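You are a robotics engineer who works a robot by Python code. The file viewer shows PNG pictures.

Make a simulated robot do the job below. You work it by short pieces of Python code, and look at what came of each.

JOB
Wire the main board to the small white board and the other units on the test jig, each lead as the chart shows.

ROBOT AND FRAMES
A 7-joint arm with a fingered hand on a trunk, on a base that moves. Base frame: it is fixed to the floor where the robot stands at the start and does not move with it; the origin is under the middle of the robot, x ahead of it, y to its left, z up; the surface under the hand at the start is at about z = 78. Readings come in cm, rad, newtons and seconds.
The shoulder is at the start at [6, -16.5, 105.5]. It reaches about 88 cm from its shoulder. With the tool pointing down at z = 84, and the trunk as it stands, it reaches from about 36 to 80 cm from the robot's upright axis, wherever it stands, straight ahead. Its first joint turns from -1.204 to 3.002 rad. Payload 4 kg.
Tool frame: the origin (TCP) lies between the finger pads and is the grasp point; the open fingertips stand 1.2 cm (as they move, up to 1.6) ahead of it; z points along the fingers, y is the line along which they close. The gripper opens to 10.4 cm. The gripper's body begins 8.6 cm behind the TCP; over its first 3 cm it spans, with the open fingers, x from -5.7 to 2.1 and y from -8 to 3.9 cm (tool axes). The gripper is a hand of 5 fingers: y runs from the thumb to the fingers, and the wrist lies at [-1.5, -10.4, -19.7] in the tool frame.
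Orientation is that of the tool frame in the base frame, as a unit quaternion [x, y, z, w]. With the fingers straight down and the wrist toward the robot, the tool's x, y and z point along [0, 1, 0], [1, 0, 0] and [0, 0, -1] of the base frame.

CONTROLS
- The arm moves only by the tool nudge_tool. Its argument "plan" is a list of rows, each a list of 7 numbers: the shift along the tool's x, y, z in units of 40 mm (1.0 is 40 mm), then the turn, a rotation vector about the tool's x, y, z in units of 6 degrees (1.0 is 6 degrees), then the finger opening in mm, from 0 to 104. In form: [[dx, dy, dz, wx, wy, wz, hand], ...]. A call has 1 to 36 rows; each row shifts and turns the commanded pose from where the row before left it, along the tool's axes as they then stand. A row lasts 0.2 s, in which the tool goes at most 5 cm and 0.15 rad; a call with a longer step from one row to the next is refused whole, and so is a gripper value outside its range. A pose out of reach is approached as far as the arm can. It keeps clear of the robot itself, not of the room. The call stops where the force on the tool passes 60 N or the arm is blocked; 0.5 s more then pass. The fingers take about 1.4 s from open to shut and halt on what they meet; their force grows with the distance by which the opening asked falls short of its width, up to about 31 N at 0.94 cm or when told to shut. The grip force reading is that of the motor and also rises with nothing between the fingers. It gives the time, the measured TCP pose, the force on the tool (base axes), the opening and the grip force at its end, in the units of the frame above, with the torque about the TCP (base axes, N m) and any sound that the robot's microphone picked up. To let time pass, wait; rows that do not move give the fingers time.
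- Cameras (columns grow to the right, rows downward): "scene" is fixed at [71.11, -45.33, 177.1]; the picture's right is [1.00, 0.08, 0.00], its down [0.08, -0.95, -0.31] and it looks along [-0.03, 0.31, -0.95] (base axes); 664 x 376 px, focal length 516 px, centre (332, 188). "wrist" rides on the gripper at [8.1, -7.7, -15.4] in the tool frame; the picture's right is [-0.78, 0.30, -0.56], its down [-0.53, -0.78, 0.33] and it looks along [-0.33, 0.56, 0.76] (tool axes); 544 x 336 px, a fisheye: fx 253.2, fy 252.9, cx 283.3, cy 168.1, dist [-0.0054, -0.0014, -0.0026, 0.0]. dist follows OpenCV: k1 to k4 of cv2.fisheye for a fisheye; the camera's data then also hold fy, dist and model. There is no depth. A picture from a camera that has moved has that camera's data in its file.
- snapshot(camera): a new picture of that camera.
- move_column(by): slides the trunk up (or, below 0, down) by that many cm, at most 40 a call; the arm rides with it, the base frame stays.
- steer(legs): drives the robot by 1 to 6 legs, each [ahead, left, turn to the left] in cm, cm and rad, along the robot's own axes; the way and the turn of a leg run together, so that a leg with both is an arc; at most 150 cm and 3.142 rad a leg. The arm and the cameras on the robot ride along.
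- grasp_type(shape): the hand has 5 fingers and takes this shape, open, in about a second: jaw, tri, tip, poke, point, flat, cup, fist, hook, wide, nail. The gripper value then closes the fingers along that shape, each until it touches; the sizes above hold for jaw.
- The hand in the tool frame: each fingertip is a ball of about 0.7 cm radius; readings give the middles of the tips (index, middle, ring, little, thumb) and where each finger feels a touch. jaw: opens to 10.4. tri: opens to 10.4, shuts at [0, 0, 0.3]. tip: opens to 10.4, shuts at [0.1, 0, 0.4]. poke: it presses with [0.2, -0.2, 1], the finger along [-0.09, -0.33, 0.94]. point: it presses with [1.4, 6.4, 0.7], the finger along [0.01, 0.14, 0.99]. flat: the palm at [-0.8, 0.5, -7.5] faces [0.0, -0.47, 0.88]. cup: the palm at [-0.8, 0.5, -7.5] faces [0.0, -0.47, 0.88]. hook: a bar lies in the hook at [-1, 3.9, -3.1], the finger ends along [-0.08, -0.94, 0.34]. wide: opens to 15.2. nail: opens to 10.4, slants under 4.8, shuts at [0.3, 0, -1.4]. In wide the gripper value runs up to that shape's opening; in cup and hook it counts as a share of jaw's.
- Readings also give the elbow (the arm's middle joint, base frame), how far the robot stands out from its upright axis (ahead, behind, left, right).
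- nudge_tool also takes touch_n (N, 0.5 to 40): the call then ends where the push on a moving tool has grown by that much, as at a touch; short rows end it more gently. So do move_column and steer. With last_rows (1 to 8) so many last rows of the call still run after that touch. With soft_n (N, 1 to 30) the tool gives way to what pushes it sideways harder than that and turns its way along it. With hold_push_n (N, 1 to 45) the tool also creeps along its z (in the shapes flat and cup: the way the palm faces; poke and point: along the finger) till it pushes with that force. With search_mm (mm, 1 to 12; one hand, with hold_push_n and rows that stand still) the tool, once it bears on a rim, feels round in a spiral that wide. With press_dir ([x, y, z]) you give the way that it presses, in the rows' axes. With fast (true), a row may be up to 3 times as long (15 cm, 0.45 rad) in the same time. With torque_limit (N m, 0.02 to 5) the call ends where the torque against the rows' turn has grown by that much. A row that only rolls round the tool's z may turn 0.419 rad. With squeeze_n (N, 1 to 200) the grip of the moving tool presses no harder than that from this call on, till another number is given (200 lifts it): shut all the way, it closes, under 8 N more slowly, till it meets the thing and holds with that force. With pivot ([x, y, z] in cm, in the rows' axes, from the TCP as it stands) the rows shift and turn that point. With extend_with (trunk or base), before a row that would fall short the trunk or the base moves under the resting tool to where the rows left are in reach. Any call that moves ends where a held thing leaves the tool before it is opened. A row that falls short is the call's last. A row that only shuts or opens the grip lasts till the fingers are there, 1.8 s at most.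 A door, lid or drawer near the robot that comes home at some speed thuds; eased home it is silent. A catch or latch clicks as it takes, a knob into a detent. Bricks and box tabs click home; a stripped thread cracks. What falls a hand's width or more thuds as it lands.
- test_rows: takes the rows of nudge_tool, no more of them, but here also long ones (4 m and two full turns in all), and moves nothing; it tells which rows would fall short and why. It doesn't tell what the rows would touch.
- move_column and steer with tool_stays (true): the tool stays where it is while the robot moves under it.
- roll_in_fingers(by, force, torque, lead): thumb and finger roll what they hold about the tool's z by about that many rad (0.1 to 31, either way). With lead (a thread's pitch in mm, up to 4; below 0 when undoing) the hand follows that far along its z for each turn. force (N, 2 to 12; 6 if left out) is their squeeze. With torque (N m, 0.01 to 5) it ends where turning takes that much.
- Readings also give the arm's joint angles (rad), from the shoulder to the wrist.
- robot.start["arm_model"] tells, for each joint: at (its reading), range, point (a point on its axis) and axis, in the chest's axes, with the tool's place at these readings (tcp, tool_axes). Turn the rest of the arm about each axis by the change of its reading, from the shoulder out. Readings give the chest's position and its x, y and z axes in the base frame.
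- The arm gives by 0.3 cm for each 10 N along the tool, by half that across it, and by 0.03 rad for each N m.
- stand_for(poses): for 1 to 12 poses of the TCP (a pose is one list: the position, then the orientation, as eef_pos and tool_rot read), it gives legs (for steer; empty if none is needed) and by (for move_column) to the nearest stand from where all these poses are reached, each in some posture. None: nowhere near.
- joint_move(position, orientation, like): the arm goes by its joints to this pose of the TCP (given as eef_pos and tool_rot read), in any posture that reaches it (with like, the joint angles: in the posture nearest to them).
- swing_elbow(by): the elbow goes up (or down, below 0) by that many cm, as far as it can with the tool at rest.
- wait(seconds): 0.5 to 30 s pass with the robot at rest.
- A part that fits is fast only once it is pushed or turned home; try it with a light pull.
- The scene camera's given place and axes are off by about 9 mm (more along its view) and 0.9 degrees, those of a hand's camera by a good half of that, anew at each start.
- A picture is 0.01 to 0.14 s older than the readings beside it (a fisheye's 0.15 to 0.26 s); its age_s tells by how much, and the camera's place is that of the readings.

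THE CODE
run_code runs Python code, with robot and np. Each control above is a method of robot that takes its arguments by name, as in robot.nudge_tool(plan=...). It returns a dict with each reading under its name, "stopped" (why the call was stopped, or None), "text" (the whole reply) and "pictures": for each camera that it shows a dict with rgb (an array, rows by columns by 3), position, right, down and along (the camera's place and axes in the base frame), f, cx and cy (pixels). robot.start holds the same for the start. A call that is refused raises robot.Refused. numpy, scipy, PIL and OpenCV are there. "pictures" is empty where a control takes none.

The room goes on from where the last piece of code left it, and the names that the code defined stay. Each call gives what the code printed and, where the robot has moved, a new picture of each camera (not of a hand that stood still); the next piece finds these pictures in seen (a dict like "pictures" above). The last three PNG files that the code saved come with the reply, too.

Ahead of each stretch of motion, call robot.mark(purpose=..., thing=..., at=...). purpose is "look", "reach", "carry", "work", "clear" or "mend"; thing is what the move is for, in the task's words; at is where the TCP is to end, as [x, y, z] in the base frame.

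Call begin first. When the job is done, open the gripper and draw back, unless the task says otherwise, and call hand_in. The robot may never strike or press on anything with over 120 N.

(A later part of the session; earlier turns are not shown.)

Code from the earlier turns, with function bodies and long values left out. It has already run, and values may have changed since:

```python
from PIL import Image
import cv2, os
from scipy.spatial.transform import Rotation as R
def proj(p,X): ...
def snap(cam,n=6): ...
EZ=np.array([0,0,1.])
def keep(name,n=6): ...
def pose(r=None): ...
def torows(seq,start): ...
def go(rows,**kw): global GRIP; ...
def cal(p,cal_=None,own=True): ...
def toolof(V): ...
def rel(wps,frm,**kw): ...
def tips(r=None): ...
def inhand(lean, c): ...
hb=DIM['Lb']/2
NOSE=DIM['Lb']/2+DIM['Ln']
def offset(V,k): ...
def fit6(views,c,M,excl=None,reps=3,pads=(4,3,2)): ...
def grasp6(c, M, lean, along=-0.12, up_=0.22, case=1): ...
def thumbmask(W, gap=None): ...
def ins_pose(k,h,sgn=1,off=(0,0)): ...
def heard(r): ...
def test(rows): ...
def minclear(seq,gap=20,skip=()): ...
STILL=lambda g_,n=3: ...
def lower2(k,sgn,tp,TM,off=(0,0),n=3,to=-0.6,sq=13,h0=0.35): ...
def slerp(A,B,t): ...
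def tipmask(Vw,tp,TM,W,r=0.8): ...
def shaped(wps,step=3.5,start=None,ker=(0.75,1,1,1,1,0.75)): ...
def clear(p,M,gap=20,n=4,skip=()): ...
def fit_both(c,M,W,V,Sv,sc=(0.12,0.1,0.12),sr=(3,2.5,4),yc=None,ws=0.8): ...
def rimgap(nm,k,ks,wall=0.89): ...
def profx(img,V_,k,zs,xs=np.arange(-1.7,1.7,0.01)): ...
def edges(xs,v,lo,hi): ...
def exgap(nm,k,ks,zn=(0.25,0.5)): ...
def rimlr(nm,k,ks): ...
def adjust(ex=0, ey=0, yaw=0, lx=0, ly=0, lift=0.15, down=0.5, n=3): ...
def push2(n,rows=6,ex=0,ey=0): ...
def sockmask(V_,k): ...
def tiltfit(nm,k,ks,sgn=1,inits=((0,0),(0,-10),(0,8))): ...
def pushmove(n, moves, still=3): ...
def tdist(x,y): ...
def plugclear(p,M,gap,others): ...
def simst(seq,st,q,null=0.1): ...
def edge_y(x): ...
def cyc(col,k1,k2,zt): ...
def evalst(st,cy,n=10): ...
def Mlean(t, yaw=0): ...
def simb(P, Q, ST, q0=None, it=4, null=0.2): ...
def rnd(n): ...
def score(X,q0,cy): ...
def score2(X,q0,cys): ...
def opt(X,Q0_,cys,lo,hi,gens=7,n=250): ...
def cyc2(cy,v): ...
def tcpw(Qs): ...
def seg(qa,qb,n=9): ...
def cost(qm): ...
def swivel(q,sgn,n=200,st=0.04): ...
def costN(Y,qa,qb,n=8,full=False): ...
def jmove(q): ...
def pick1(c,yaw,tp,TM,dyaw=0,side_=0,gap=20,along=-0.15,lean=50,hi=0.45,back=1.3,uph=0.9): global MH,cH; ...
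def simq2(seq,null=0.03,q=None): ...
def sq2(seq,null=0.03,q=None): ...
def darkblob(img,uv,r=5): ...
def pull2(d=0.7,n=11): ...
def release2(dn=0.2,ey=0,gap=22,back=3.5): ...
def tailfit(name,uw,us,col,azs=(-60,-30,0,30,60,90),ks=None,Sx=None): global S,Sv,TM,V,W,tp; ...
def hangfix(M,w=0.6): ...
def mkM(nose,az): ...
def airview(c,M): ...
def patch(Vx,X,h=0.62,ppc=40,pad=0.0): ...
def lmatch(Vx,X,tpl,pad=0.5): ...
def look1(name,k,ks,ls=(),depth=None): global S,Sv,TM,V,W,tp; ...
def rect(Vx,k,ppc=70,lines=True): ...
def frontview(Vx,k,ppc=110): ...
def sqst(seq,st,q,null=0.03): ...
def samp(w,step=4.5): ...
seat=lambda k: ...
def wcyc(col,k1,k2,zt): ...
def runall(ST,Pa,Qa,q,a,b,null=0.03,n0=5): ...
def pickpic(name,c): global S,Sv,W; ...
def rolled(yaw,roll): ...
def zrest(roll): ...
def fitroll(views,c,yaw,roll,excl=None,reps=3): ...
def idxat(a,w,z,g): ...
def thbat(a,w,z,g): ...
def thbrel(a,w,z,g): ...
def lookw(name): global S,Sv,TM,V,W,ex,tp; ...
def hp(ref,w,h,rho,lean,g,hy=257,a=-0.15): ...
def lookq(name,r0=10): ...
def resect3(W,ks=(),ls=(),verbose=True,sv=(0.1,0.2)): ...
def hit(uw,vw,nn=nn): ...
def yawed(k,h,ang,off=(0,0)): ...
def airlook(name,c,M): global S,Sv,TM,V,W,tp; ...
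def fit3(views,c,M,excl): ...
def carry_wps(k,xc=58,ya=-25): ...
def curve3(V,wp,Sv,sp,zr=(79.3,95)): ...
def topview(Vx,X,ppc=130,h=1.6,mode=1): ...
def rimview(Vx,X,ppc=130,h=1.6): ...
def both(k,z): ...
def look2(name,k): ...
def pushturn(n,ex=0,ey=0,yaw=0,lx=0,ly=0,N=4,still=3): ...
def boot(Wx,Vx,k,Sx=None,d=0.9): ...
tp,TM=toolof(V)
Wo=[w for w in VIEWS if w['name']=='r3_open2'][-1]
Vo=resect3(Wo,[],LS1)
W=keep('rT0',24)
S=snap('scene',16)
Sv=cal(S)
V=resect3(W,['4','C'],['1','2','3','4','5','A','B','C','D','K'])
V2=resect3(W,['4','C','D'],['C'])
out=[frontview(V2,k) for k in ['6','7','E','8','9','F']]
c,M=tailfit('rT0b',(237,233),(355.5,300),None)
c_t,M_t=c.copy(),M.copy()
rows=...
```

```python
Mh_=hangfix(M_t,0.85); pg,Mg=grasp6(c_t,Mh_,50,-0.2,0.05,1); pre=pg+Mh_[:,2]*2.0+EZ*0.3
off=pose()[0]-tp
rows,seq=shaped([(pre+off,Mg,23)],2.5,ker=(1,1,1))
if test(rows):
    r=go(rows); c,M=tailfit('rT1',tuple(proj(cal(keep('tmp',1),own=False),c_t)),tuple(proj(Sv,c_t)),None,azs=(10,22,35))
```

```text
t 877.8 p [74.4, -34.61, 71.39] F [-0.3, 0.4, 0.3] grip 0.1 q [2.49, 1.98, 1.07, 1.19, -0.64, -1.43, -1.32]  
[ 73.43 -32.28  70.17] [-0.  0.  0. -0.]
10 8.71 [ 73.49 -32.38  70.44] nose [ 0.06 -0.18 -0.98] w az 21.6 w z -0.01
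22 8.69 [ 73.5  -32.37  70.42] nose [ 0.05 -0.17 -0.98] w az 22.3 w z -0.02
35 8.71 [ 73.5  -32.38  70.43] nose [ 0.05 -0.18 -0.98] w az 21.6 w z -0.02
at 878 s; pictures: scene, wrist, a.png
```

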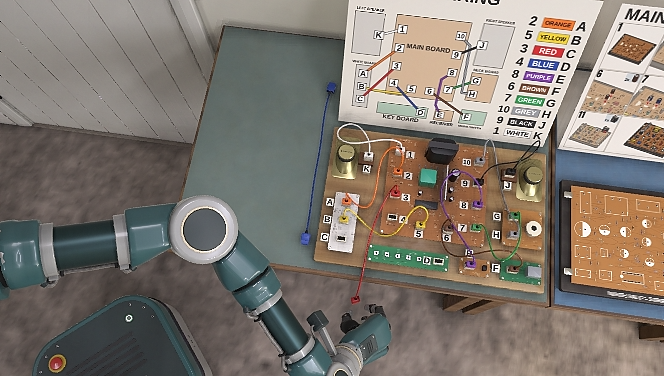

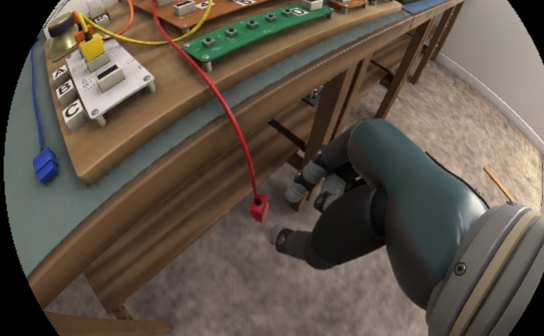

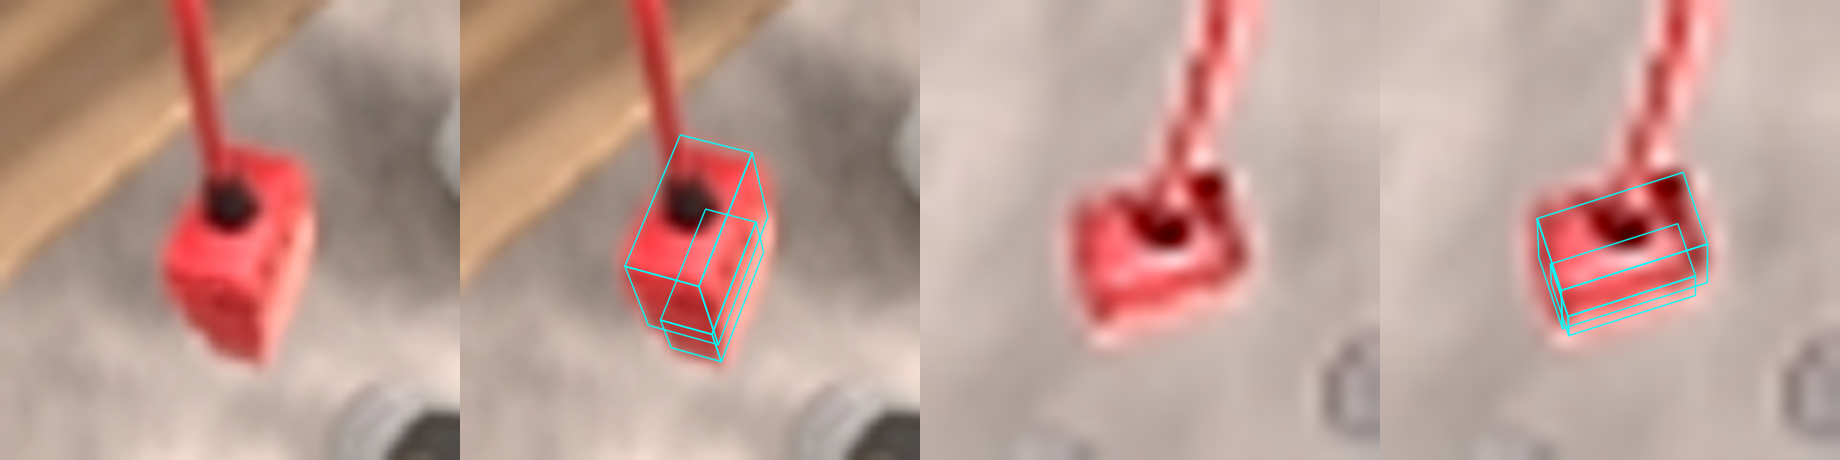

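```python
Vr=resect3(W,['C','4'],['A','B','C']); Vr['rgb']=W['rgb']; tpr,TMr=toolof(Vr); print('resected-read',tpr-tp)
cr,e=fit3([Vr,Sv],c,M,[thumbmask(W)|tipmask(Vr,tpr,TMr,W),None]); print(cr,e, 'rel tool',TMr.T@(cr-tpr),TM.T@(c-tp))
M_t=M.copy(); Mh_=hangfix(M_t,0.9); pg,Mg=grasp6(cr,Mh_,50,-0.2,0.05,1)
rows=rel([(pg,Mg,23)],(tpr,TMr),step=0.7)
r=go(rows); c=airlook('rT2',cr,M_t)
```

```text
resect3  C(-0.98) 4(-0.88) LA(0.92) LB(0.89) LC(0.88) res [0.3 0.3 0.1 0.  0.1]
resected-read [-0.1   0.    0.03]
[ 73.48 -32.3   70.29] 9.869604459058007 rel tool [1.57 0.12 2.19] [1.64 0.05 2.02]
t 879.5 p [73.57, -32.32, 70.78] F [0.5, 0.2, 0.2] grip 0.1 q [2.53, 1.95, 1.08, 1.2, -0.64, -1.42, -1.34]  
boot [ 73.54 -32.05  70.43] [ 0.6  0.3 -0.  -0.2] c [ 73.59 -32.21  69.5 ]
tips [array([-0.97,  1.66,  0.06]), array([-1.03, -2.01,  0.17])]
at 879 s; pictures: scene, wrist, a.png
```

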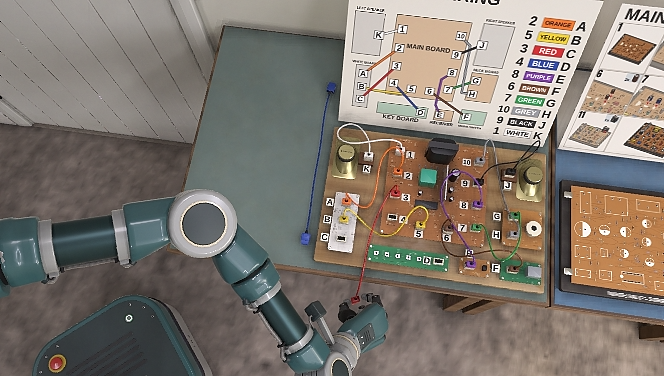

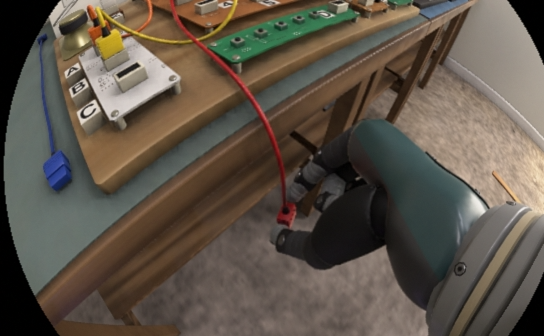

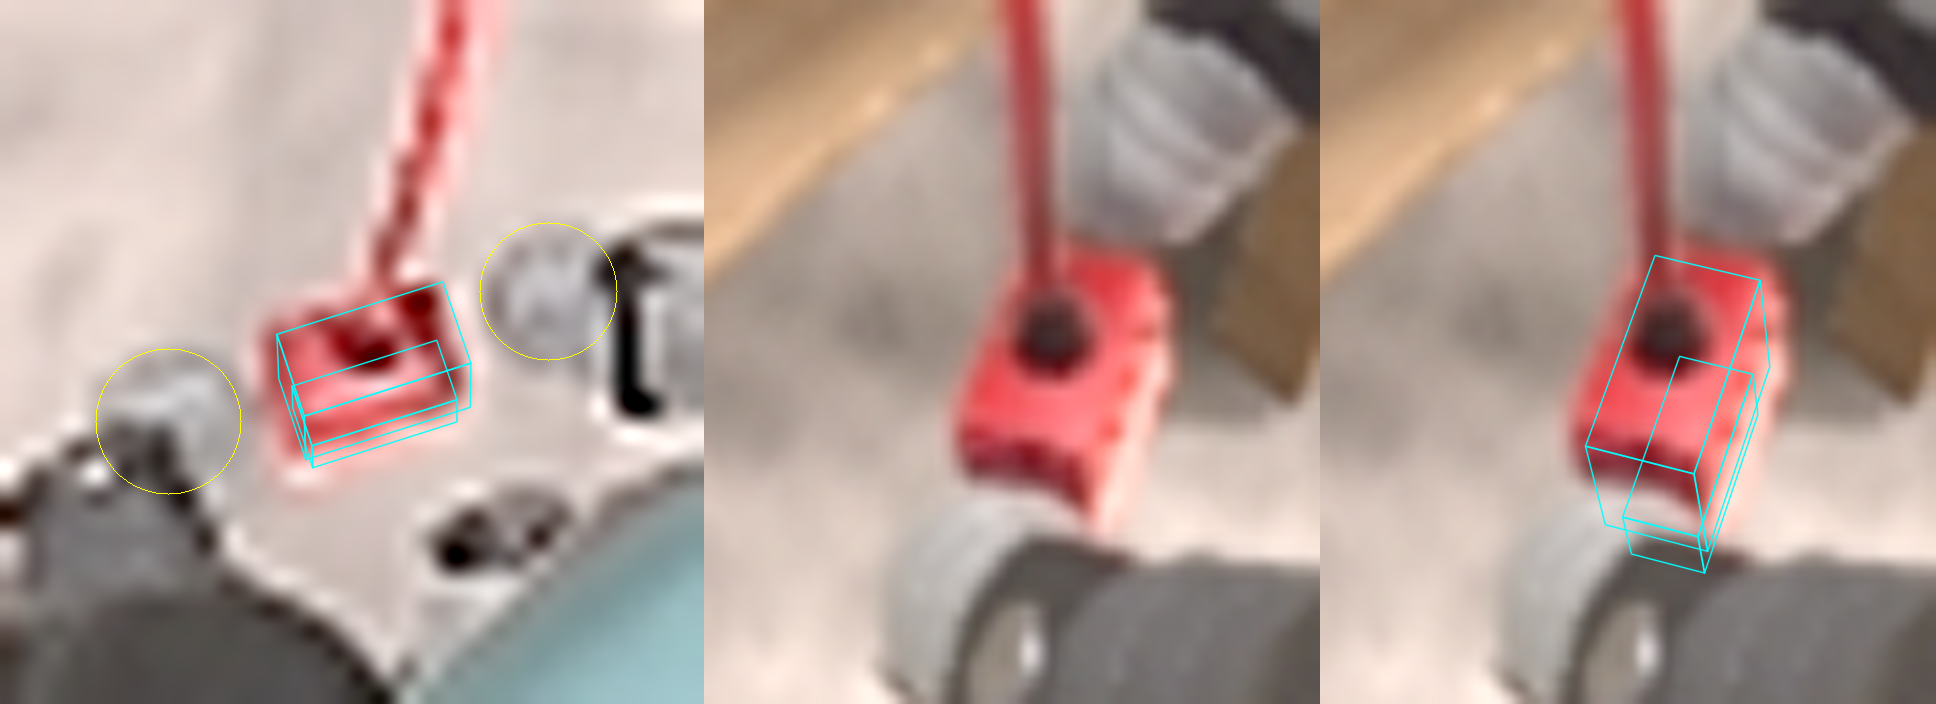

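```python
W=keep('rT2b',16); S=snap('scene',16); Sv=cal(S); V=resect3(W,['C'],['A','B','C']); V['rgb']=W['rgb']; tp,TM=toolof(V); print(tp-pose()[0])
ex=[thumbmask(W)|tipmask(V,tp,TM,W),tipmask(Sv,tp,TM,W)]
c,e=fit3([V,Sv],cr,M_t,ex); print(c,e); airview(c,M_t)
c6,M6,e6=fit6([V,Sv],c,M_t,excl=ex); print(c6,e6,M6[:,0])
```

```text
resect3  C(-0.98) LA(0.93) LB(0.89) LC(0.85) res [0.1 0.2 0.1 0.2]
[0.07 0.03 0.02]
[ 73.42 -32.22  70.38] 10.954814436560342
tips [array([-0.13,  1.91, -0.03]), array([-0.18, -1.76,  0.07])]
[ 73.35 -32.33  70.44] 9.68714354088104 [-0.02 -0.25 -0.97]
at 879 s; pictures: a.png
```

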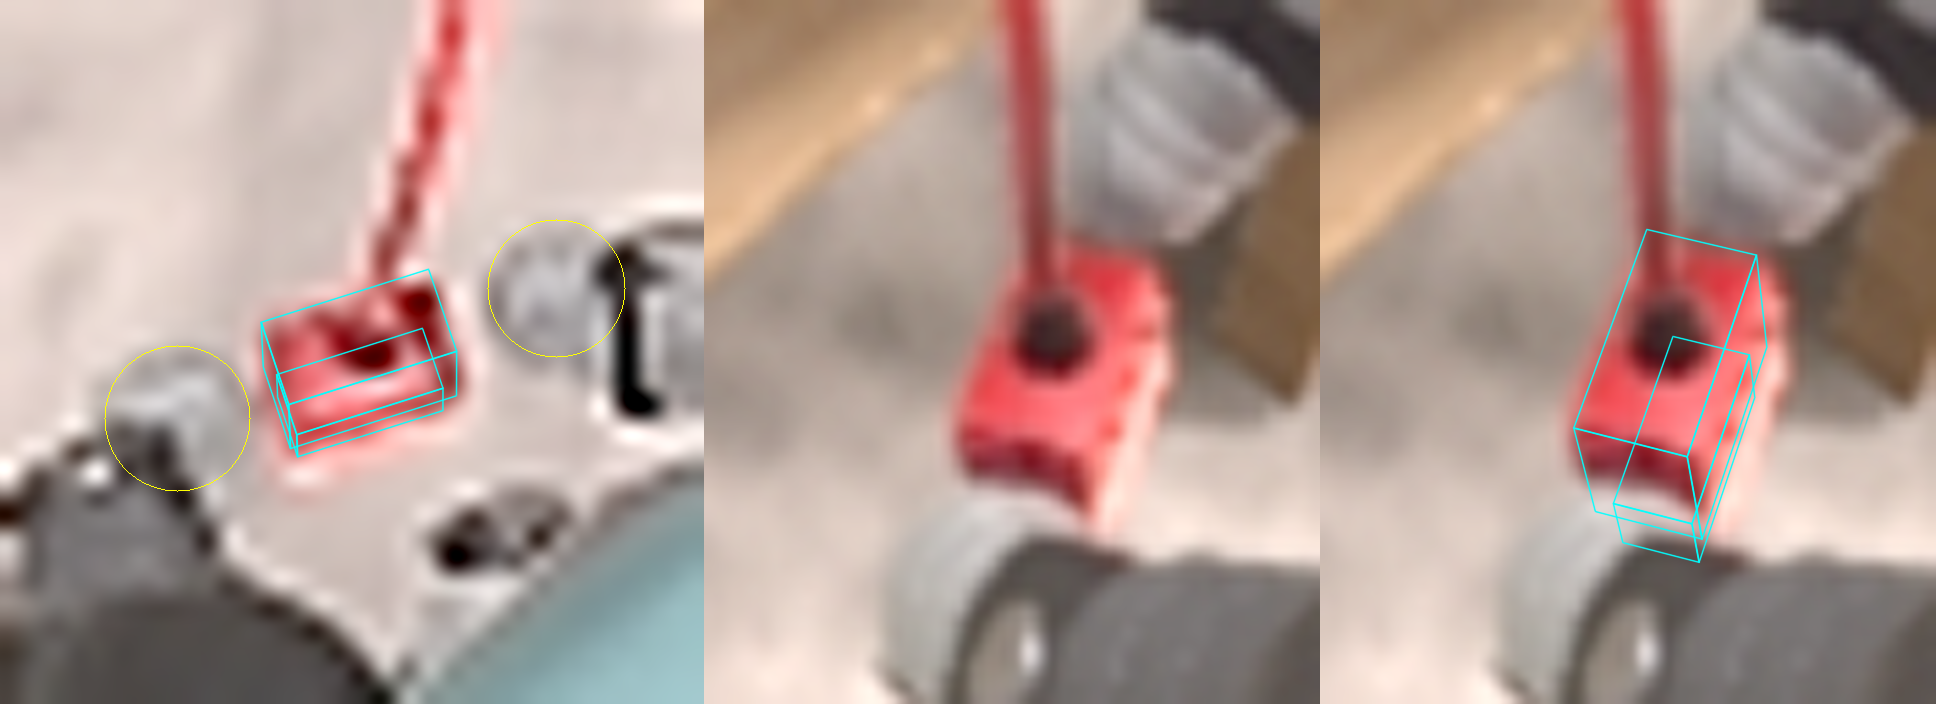

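```python
ct=np.array([73.45,-32.32,70.25]); p0,M0=pose(); d=M_t[:,2]*0.14-EZ*0.05+M_t[:,1]*-0.03
r=go(torows([(p0+d,M0,23),(p0+d,M0,23)],(p0,M0))+[[0]*7]+STILL(0,1),squeeze_n=12.5); GRIP=0; tips()
W=keep('rT3',12); S=snap('scene',12); Sv=cal(S); V=resect3(W,['C'],['A','B','C']); V['rgb']=W['rgb']; tp,TM=toolof(V)
cH=TM.T@(ct-tp); MH=TM.T@M_t; tm=(W['tips'][0]+W['tips'][4])/2; print(cH); cH,MH=fit_both(cH,MH,W,V,Sv,sc=(0.15,0.12,0.15),sr=(5,5,4),yc=tm[1]+0.015); print(cH,MH.T@(tm-cH)); print(MH)
```

```text
t 881.5 p [73.55, -32.49, 70.78] F [0.4, -0.1, -0.2] grip 12.8 q [2.52, 1.95, 1.08, 1.19, -0.64, -1.42, -1.33]  
tips [0.1, 1.19, 0.41] [0.05, -1.31, 0.19] touch [[0.1, 0.74, 0.32], None, None, None, [0.04, -0.84, 0.24]]
resect3  C(-0.98) LA(0.94) LB(0.90) LC(0.85) res [0.1 0.1 0.1]
[-0.11 -0.1   0.57]
both dx [-0.04  0.03 -0.01  3.55 -3.63 -4.66  0.03  0.    0.01] e [np.float64(9.6), np.float64(12.3)]
[-0.15 -0.07  0.56] [-0.34 -0.02  0.02]
[[-0.7  -0.11 -0.71]
 [-0.09  0.99 -0.07]
 [ 0.71  0.01 -0.7 ]]
at 881 s; pictures: scene, wrist, a.png
```

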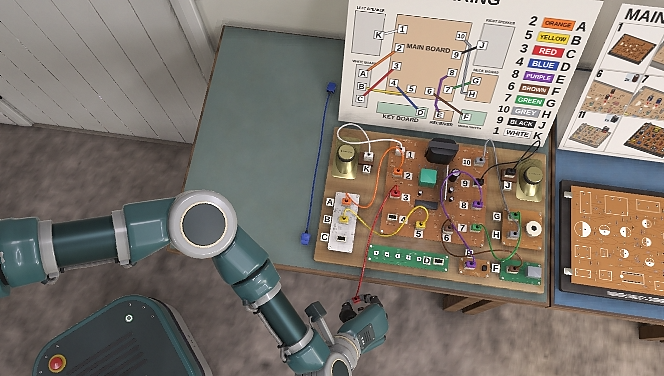

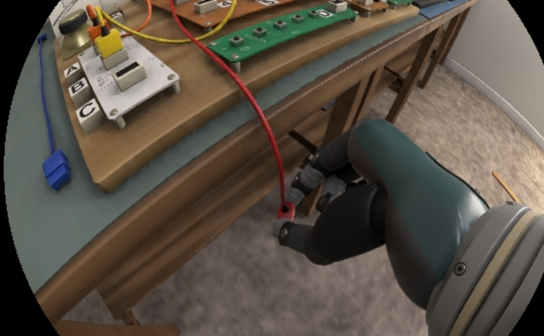

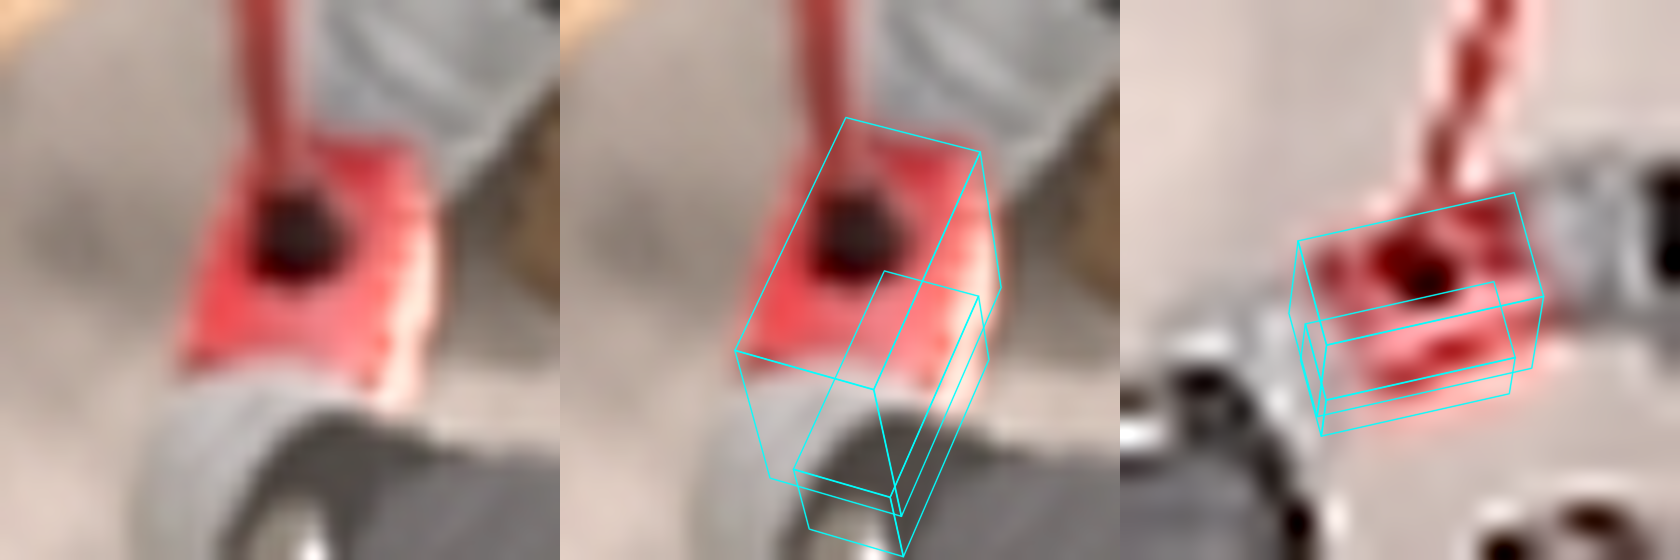

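```python
MH=inhand(48,[0,0,0])[1]; cH=np.array([-0.13,-0.05,0.56])
p0,M0=pose(); ph,Mh=ins_pose('C',0.8,1)
wps=[(p0+[0,-1.8,4],slerp(M0,Mh,0.25),0),((72.8,-35,81),slerp(M0,Mh,0.7),0),((71,-31,87),Mh,0),(ph+[0.3,-2,2.8],Mh,0),(ph,Mh,0)]
rows,seq=shaped(wps,3.0); _=sq2(seq); print(len(rows),minclear(seq,16,skip=('SC',)))
if test(rows):
    robot.mark(purpose="carry",thing="red lead's second plug to socket C",at=[float(v) for v in ph])
    r=go(rows); tips()
    KS1=['4']; LS1=['1','2','3','4','5','K','A','B','C','D']
    W=keep('rC_hover',12); S=snap('scene',12); Sv=cal(S); V=resect3(W,KS1,LS1)
    tm=(W['tips'][0]+W['tips'][4])/2; c2,M2=fit_both(cH,MH,W,V,Sv,yc=tm[1]+0.015,sr=(3,4,2.5)); print(c2,cH)
```

```text
n 15 min 0.45 at 0 [ 2.52  1.94  1.1   1.22 -0.65 -1.42 -1.34] end 0.56 [ 2.41  1.38  1.41  1.86 -0.53 -1.27 -1.22] err 0.00 min|q6| 1.27 elbow z 103
15 (1.97, 'table', 'idx', 0)
t 884.9 p [69.71, -22.78, 83.88] F [0.1, 0.0, 0.3] grip 12.4 q [2.57, 1.38, 1.26, 1.86, -0.55, -1.27, -1.24]  
tips [0.1, 1.19, 0.41] [0.14, -1.25, 0.16] touch [[0.07, 0.8, 0.23], None, None, None, [0.03, -0.76, 0.34]]
resect3  4(-0.76) L1(0.88) L2(0.88) L3(0.39) L4(0.91) L5(0.88) LK(0.93) LA(0.94) LB(0.90) LC(0.85) LD(0.78) res [0.2 0.1 0.1 0.2 0.1 0.1 0.1 0.1 0.2]
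both dx [ 0.09  0.07 -0.02  0.62 -1.67  2.79  0.03  0.02  0.02] e [np.float64(10.9), np.float64(26.2)]
[-0.04  0.02  0.54] [-0.13 -0.05  0.56]
at 885 s; pictures: scene, wrist, a.png
```

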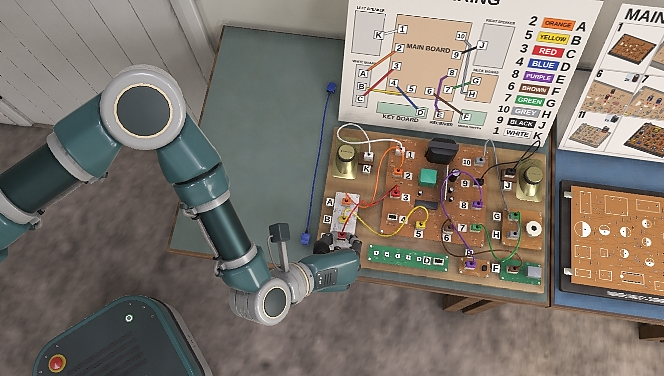

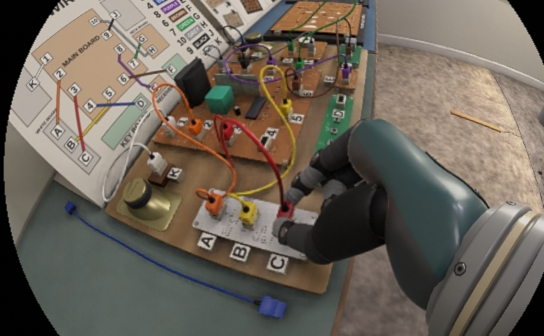

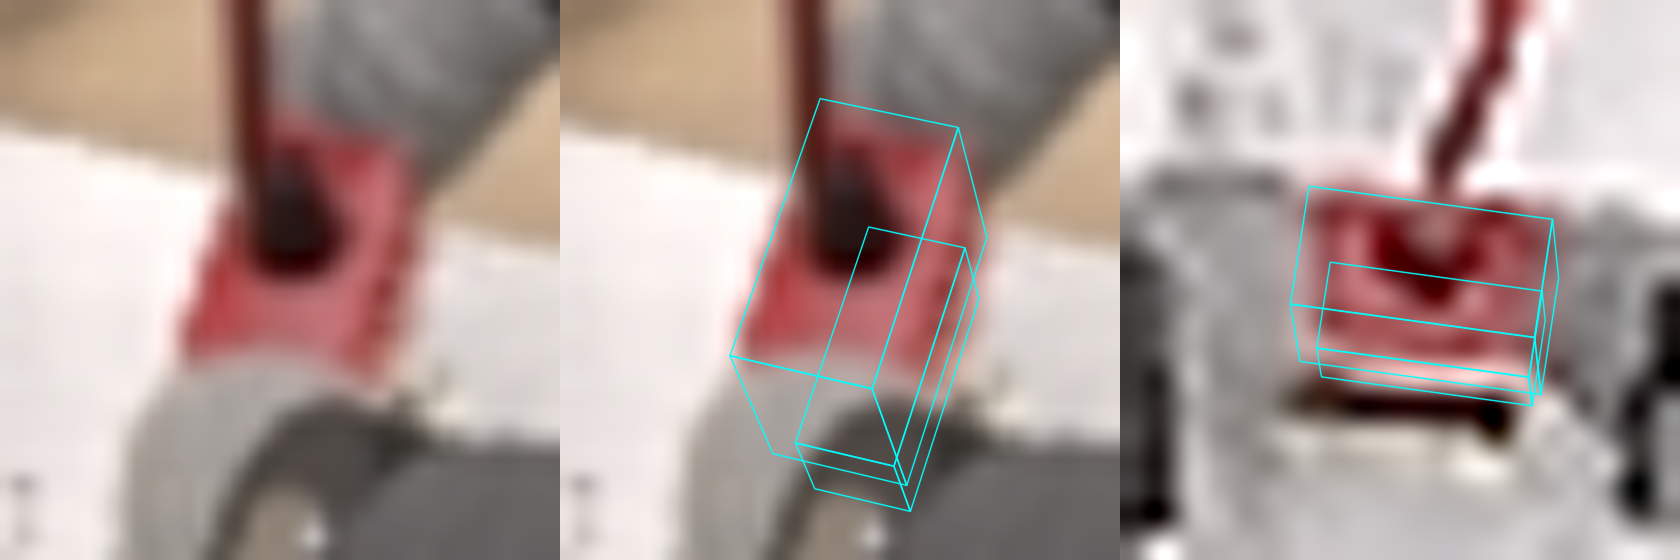

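```python
topH=c2-M2[:,0]*hb; MHn=MH@R.from_rotvec(np.radians([0.6,-1.7,0.5])).as_matrix(); cH=topH+MHn[:,0]*hb; MH=MHn; tp,TM=offset(V,'C'); print(cH)
z=(tp+TM@(cH+MH[:,0]*NOSE))[2]-81.1; Image.fromarray(both('C',z)).save('a.png')
```

```text
nose tip - socket (ex,ey,z): 0.06 -0.10 0.98  nose lean x 0.7 y -1.9 yaw -0.6  tool-reading [ 0.03 -0.08  0.04]
[-0.04 -0.01  0.54]
at 885 s; pictures: a.png
```

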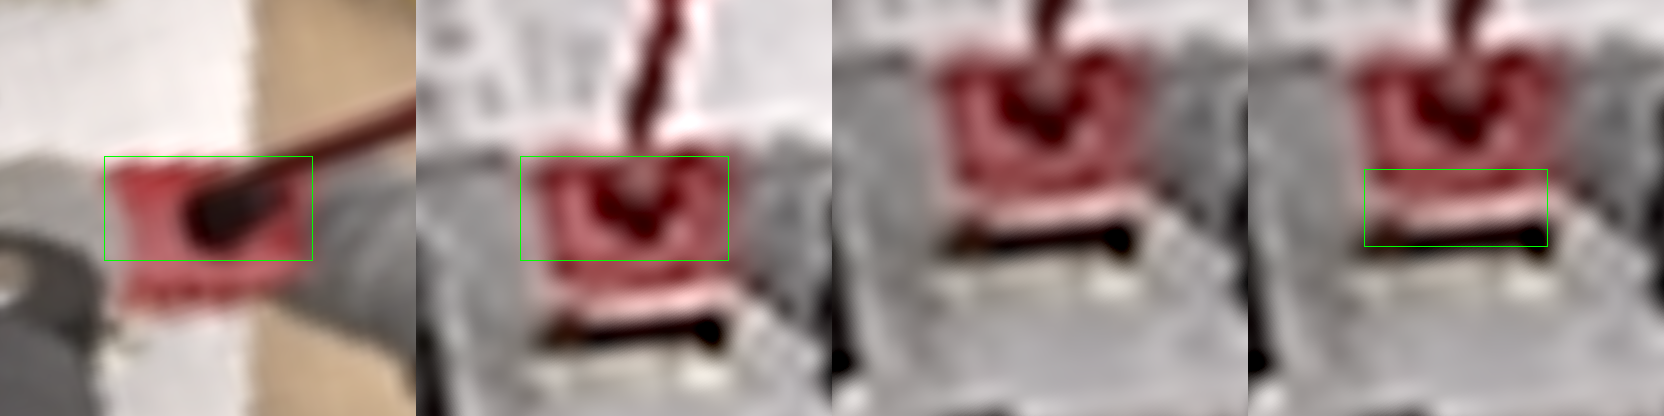

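```python
p,M=ins_pose('C',-0.9,1); print(clear(p,M,16,3,skip=('SC',)))
robot.mark(purpose="carry",thing="red lead's second plug into socket C",at=[float(v) for v in p])
zr=lower2('C',1,tp,TM,off=(-0.02,-0.03),sq=12.5); look2('rC_low','C')
```

```text
[(0.46, 'whiteb', 'nail'), (2.38, 'jig', 'idx'), (2.41, 'SB', 'idxtip')]
t 887.8 p [69.81, -22.79, 82.75] F [-0.3, -0.9, 0.1] grip 12.4 q [2.58, 1.42, 1.27, 1.83, -0.53, -1.3, -1.24]  STOP stopped in row 12: the force on the tool changed by as much 
depth -0.14 []
nose tip - socket (ex,ey,z): 0.05 0.05 -0.18  nose lean x -0.0 y 0.2 yaw -0.1  tool-reading [-0.06  0.01 -0.01]
tips [0.1, 1.19, 0.41] [0.14, -1.25, 0.16] touch [[0.13, 0.82, 0.32], None, None, None, [0.16, -0.81, 0.35]]
at 888 s; pictures: scene, wrist, a.png
```

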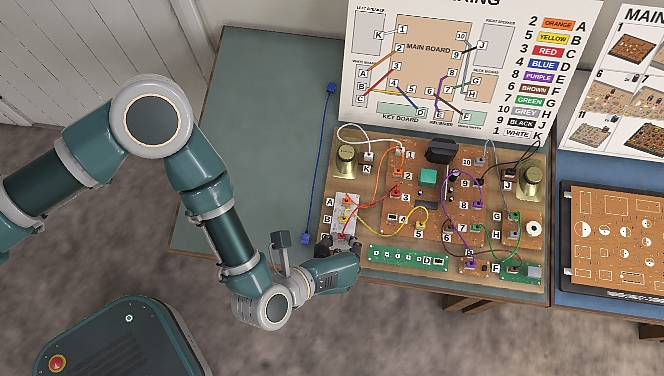

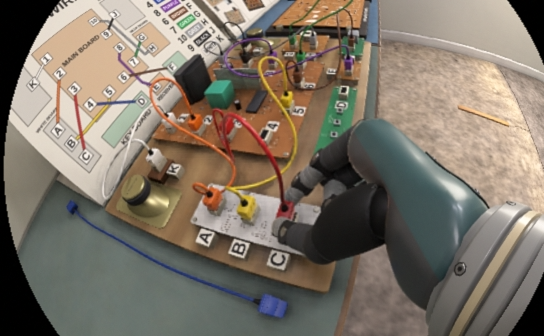

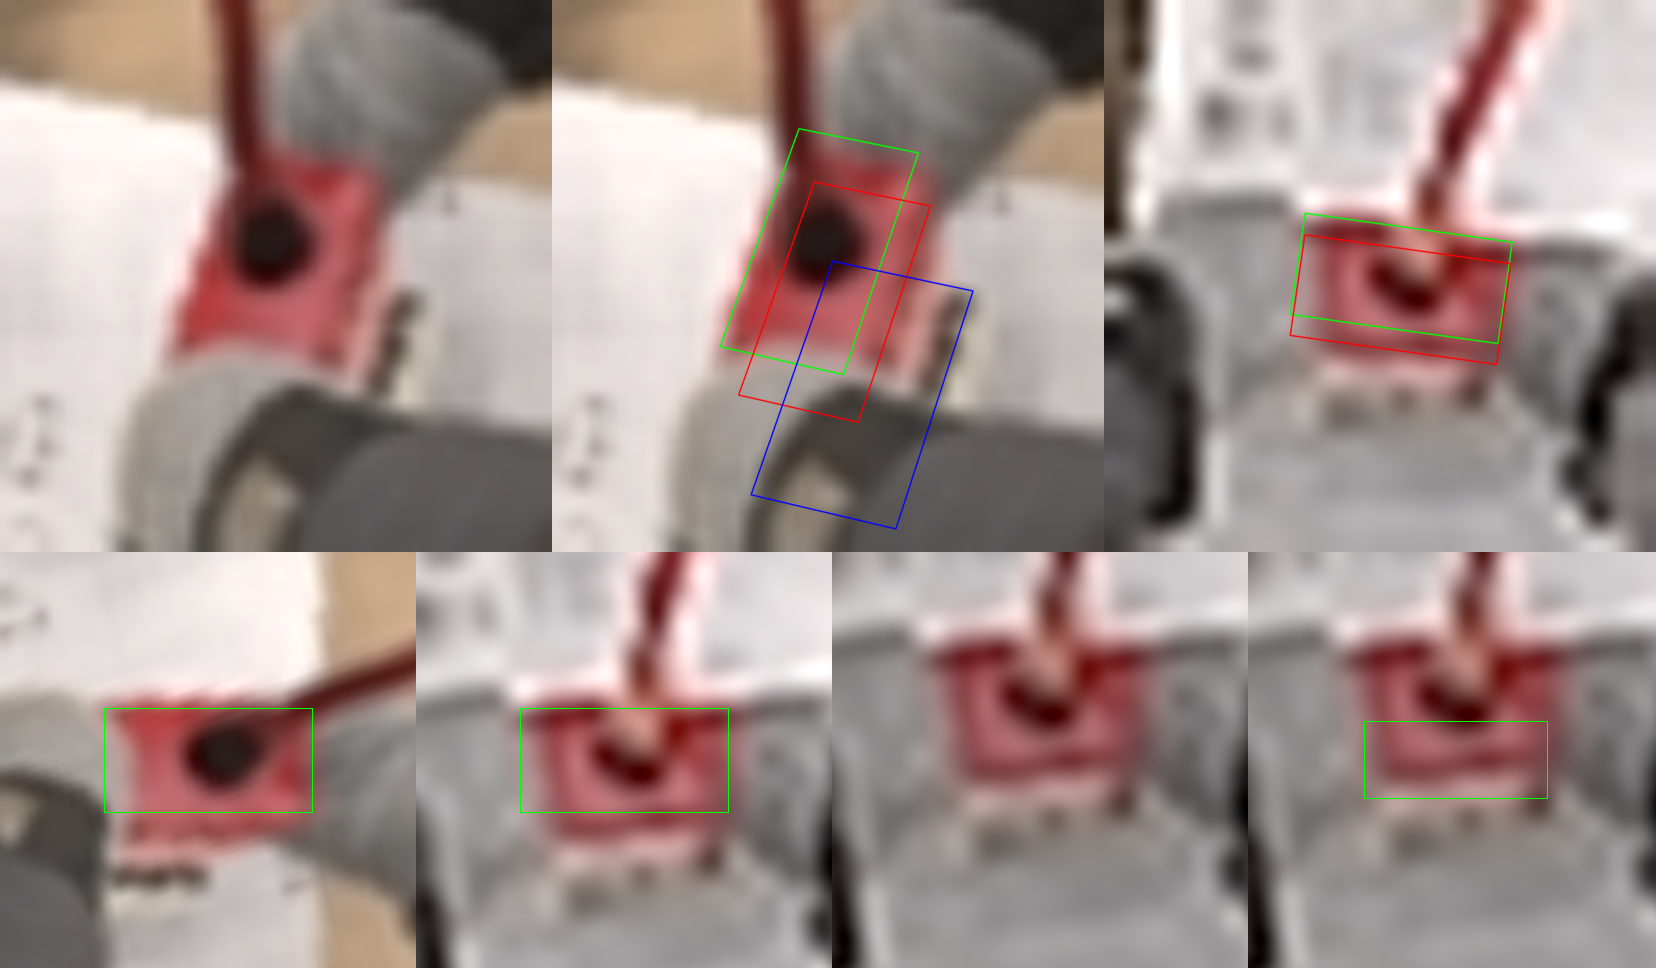

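```python
robot.mark(purpose="work",thing="red lead's second plug home in socket C",at=[float(v) for v in p])
r=pushturn(2.5,ex=-0.04,ey=-0.1,ly=-1.5,N=3,still=4); print(heard(r)); look2('rC_p1','C')
```

```text
t 889.4 p [69.76, -22.81, 82.73] F [1.5, -0.2, 2.2] grip 12.4 q [2.57, 1.41, 1.27, 1.84, -0.55, -1.27, -1.24]  
push 2.5: depth -0.16 moved ex -0.05 ey -0.02 dz -0.02
[]
nose tip - socket (ex,ey,z): -0.02 -0.02 -0.20  nose lean x -0.1 y -1.3 yaw -0.2  tool-reading [-0.07  0.01  0.  ]
tips [0.05, 1.32, 0.39] [0.14, -1.25, 0.16] touch [[0.1, 0.78, 0.23], None, None, None, [0.1, -0.86, 0.31]]
at 889 s; pictures: scene, wrist, a.png
```

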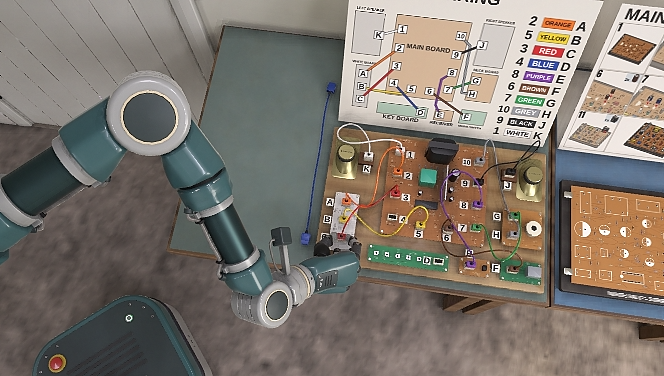

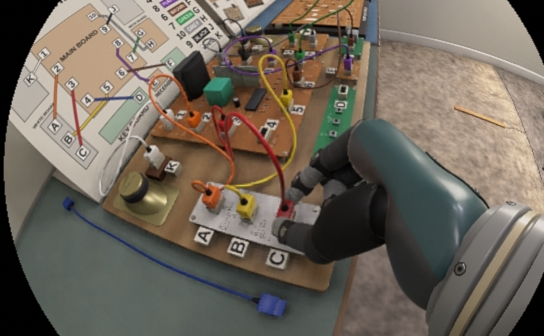

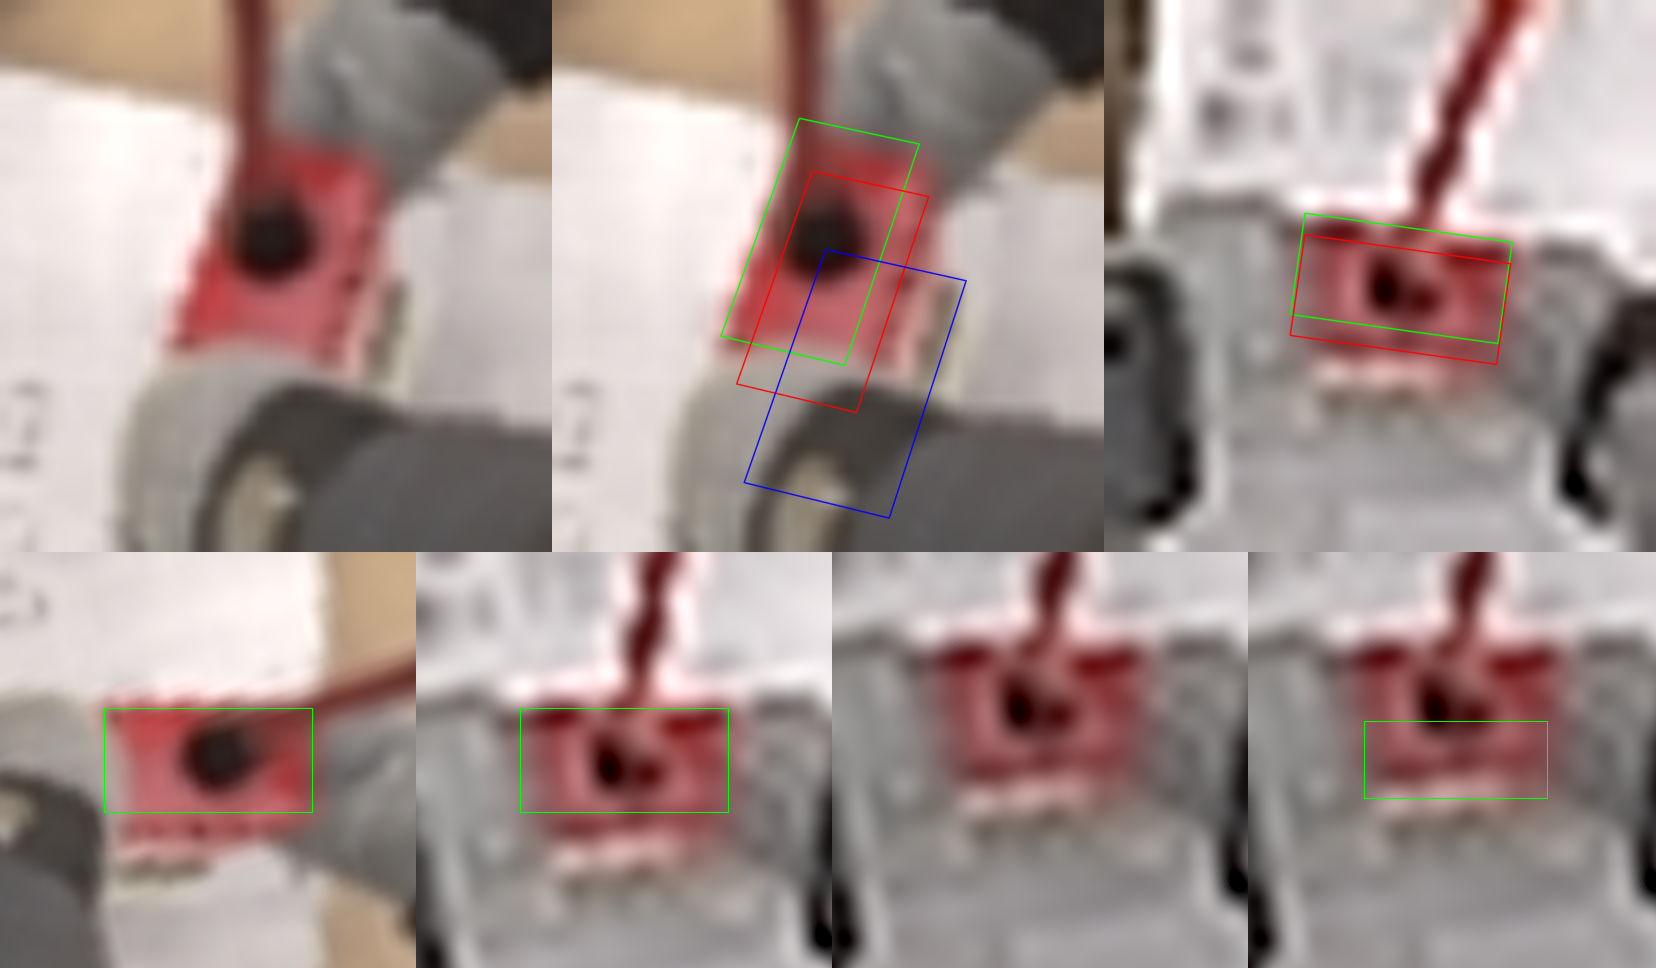

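```python
r=pushmove(6,[(0.03,-0.02,0),(0.06,-0.04,0)],4); print(heard(r)); look2('rC_p2','C')
```

```text
t 890.8 p [69.76, -22.95, 82.7] F [0.6, -0.8, 6.5] grip 12.1 q [2.57, 1.41, 1.27, 1.83, -0.55, -1.27, -1.24]  
push 6: depth -0.19 moved ex 0.01 ey -0.14 dz -0.03
[]
nose tip - socket (ex,ey,z): 0.07 -0.04 -0.29  nose lean x -0.1 y -1.1 yaw -0.1  tool-reading [ 0.02  0.13 -0.05]
tips [0.09, 1.21, 0.32] [0.14, -1.25, 0.16] touch [[0.07, 0.77, 0.28], None, None, None, [0.13, -0.77, 0.26]]
at 891 s; pictures: scene, wrist, a.png
```

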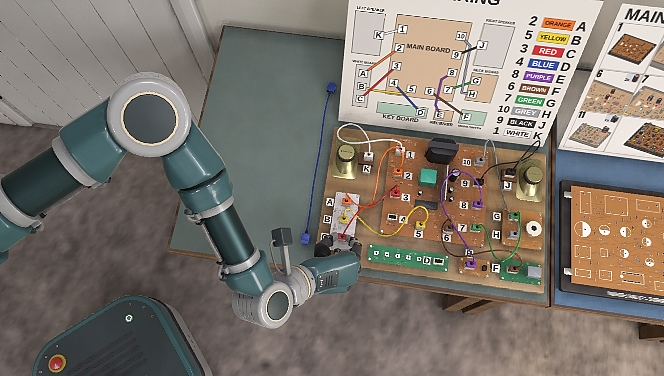

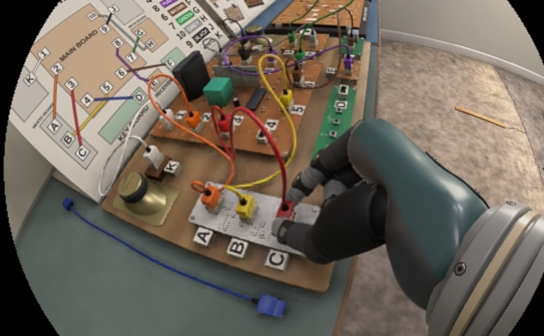

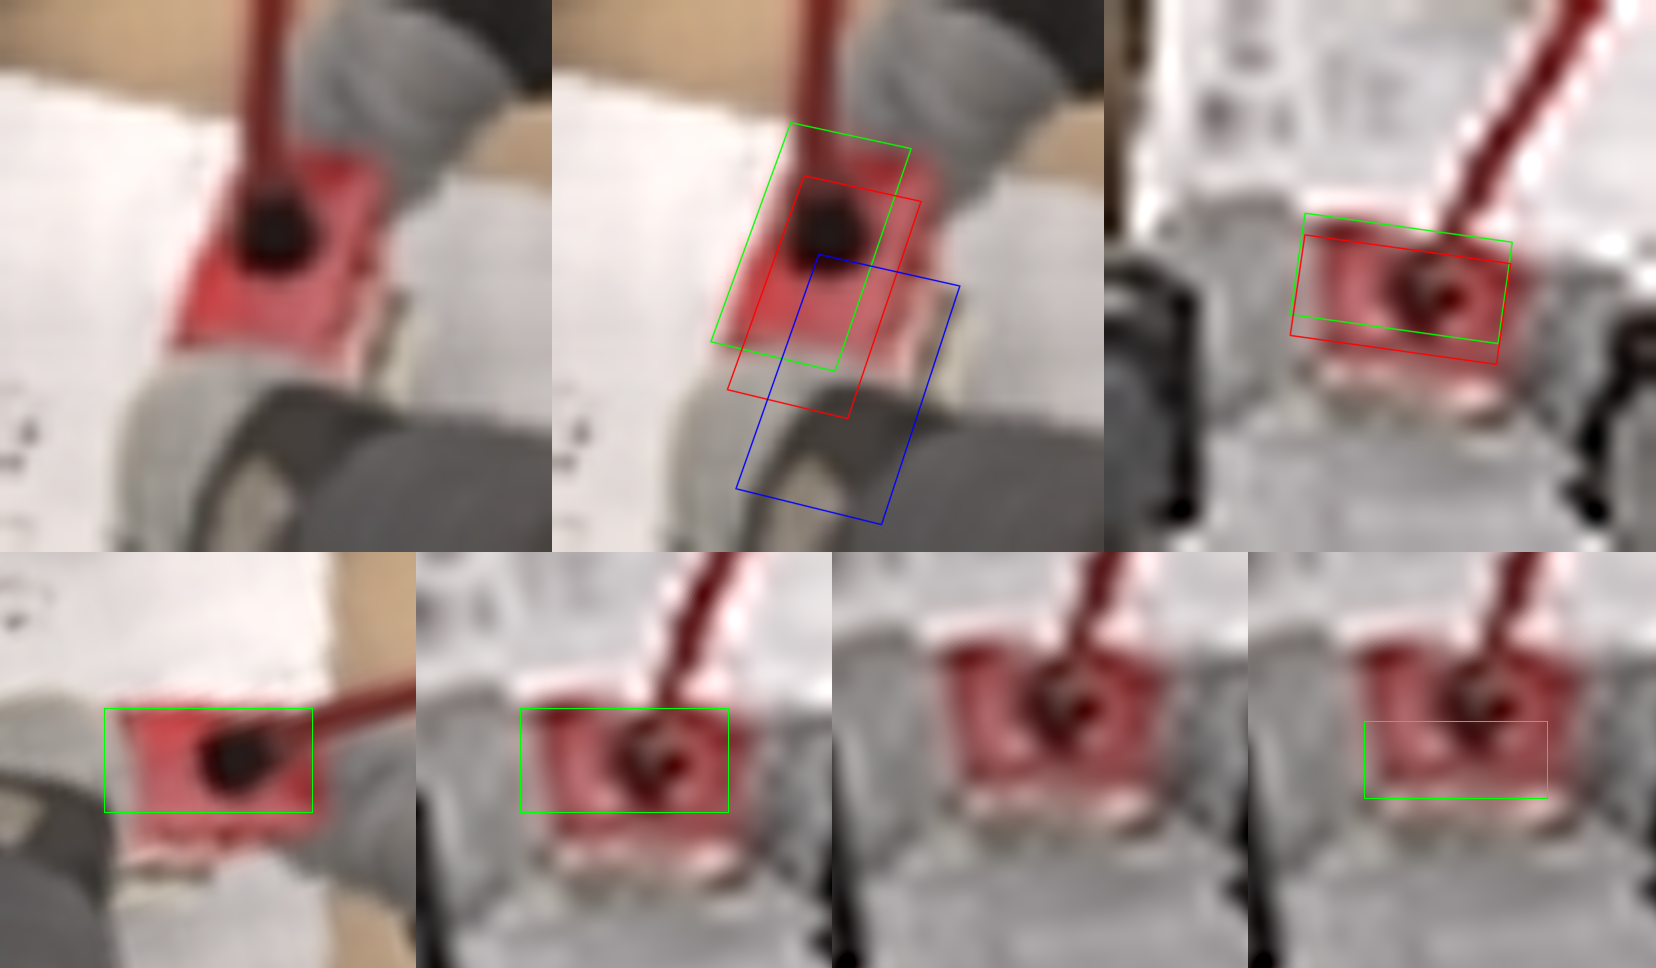

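```python
r=pushturn(2.5,ex=0.10,ey=-0.01,lx=3,yaw=1.5,N=3,still=4); print(heard(r)); look2('rC_p3','C')
```

```text
t 892.4 p [69.69, -22.81, 82.68] F [0.0, 0.3, 3.2] grip 12.6 q [2.57, 1.42, 1.28, 1.84, -0.51, -1.31, -1.3]  
push 2.5: depth -0.21 moved ex -0.08 ey 0.14 dz -0.02
[]
nose tip - socket (ex,ey,z): 0.07 -0.02 -0.23  nose lean x 2.7 y -1.2 yaw 1.4  tool-reading [0.01 0.01 0.02]
tips [0.09, 1.21, 0.32] [-0.03, -1.31, 0.2] touch [[0.13, 0.79, 0.27], None, None, None, [0.06, -0.81, 0.29]]
at 892 s; pictures: scene, wrist, a.png
```

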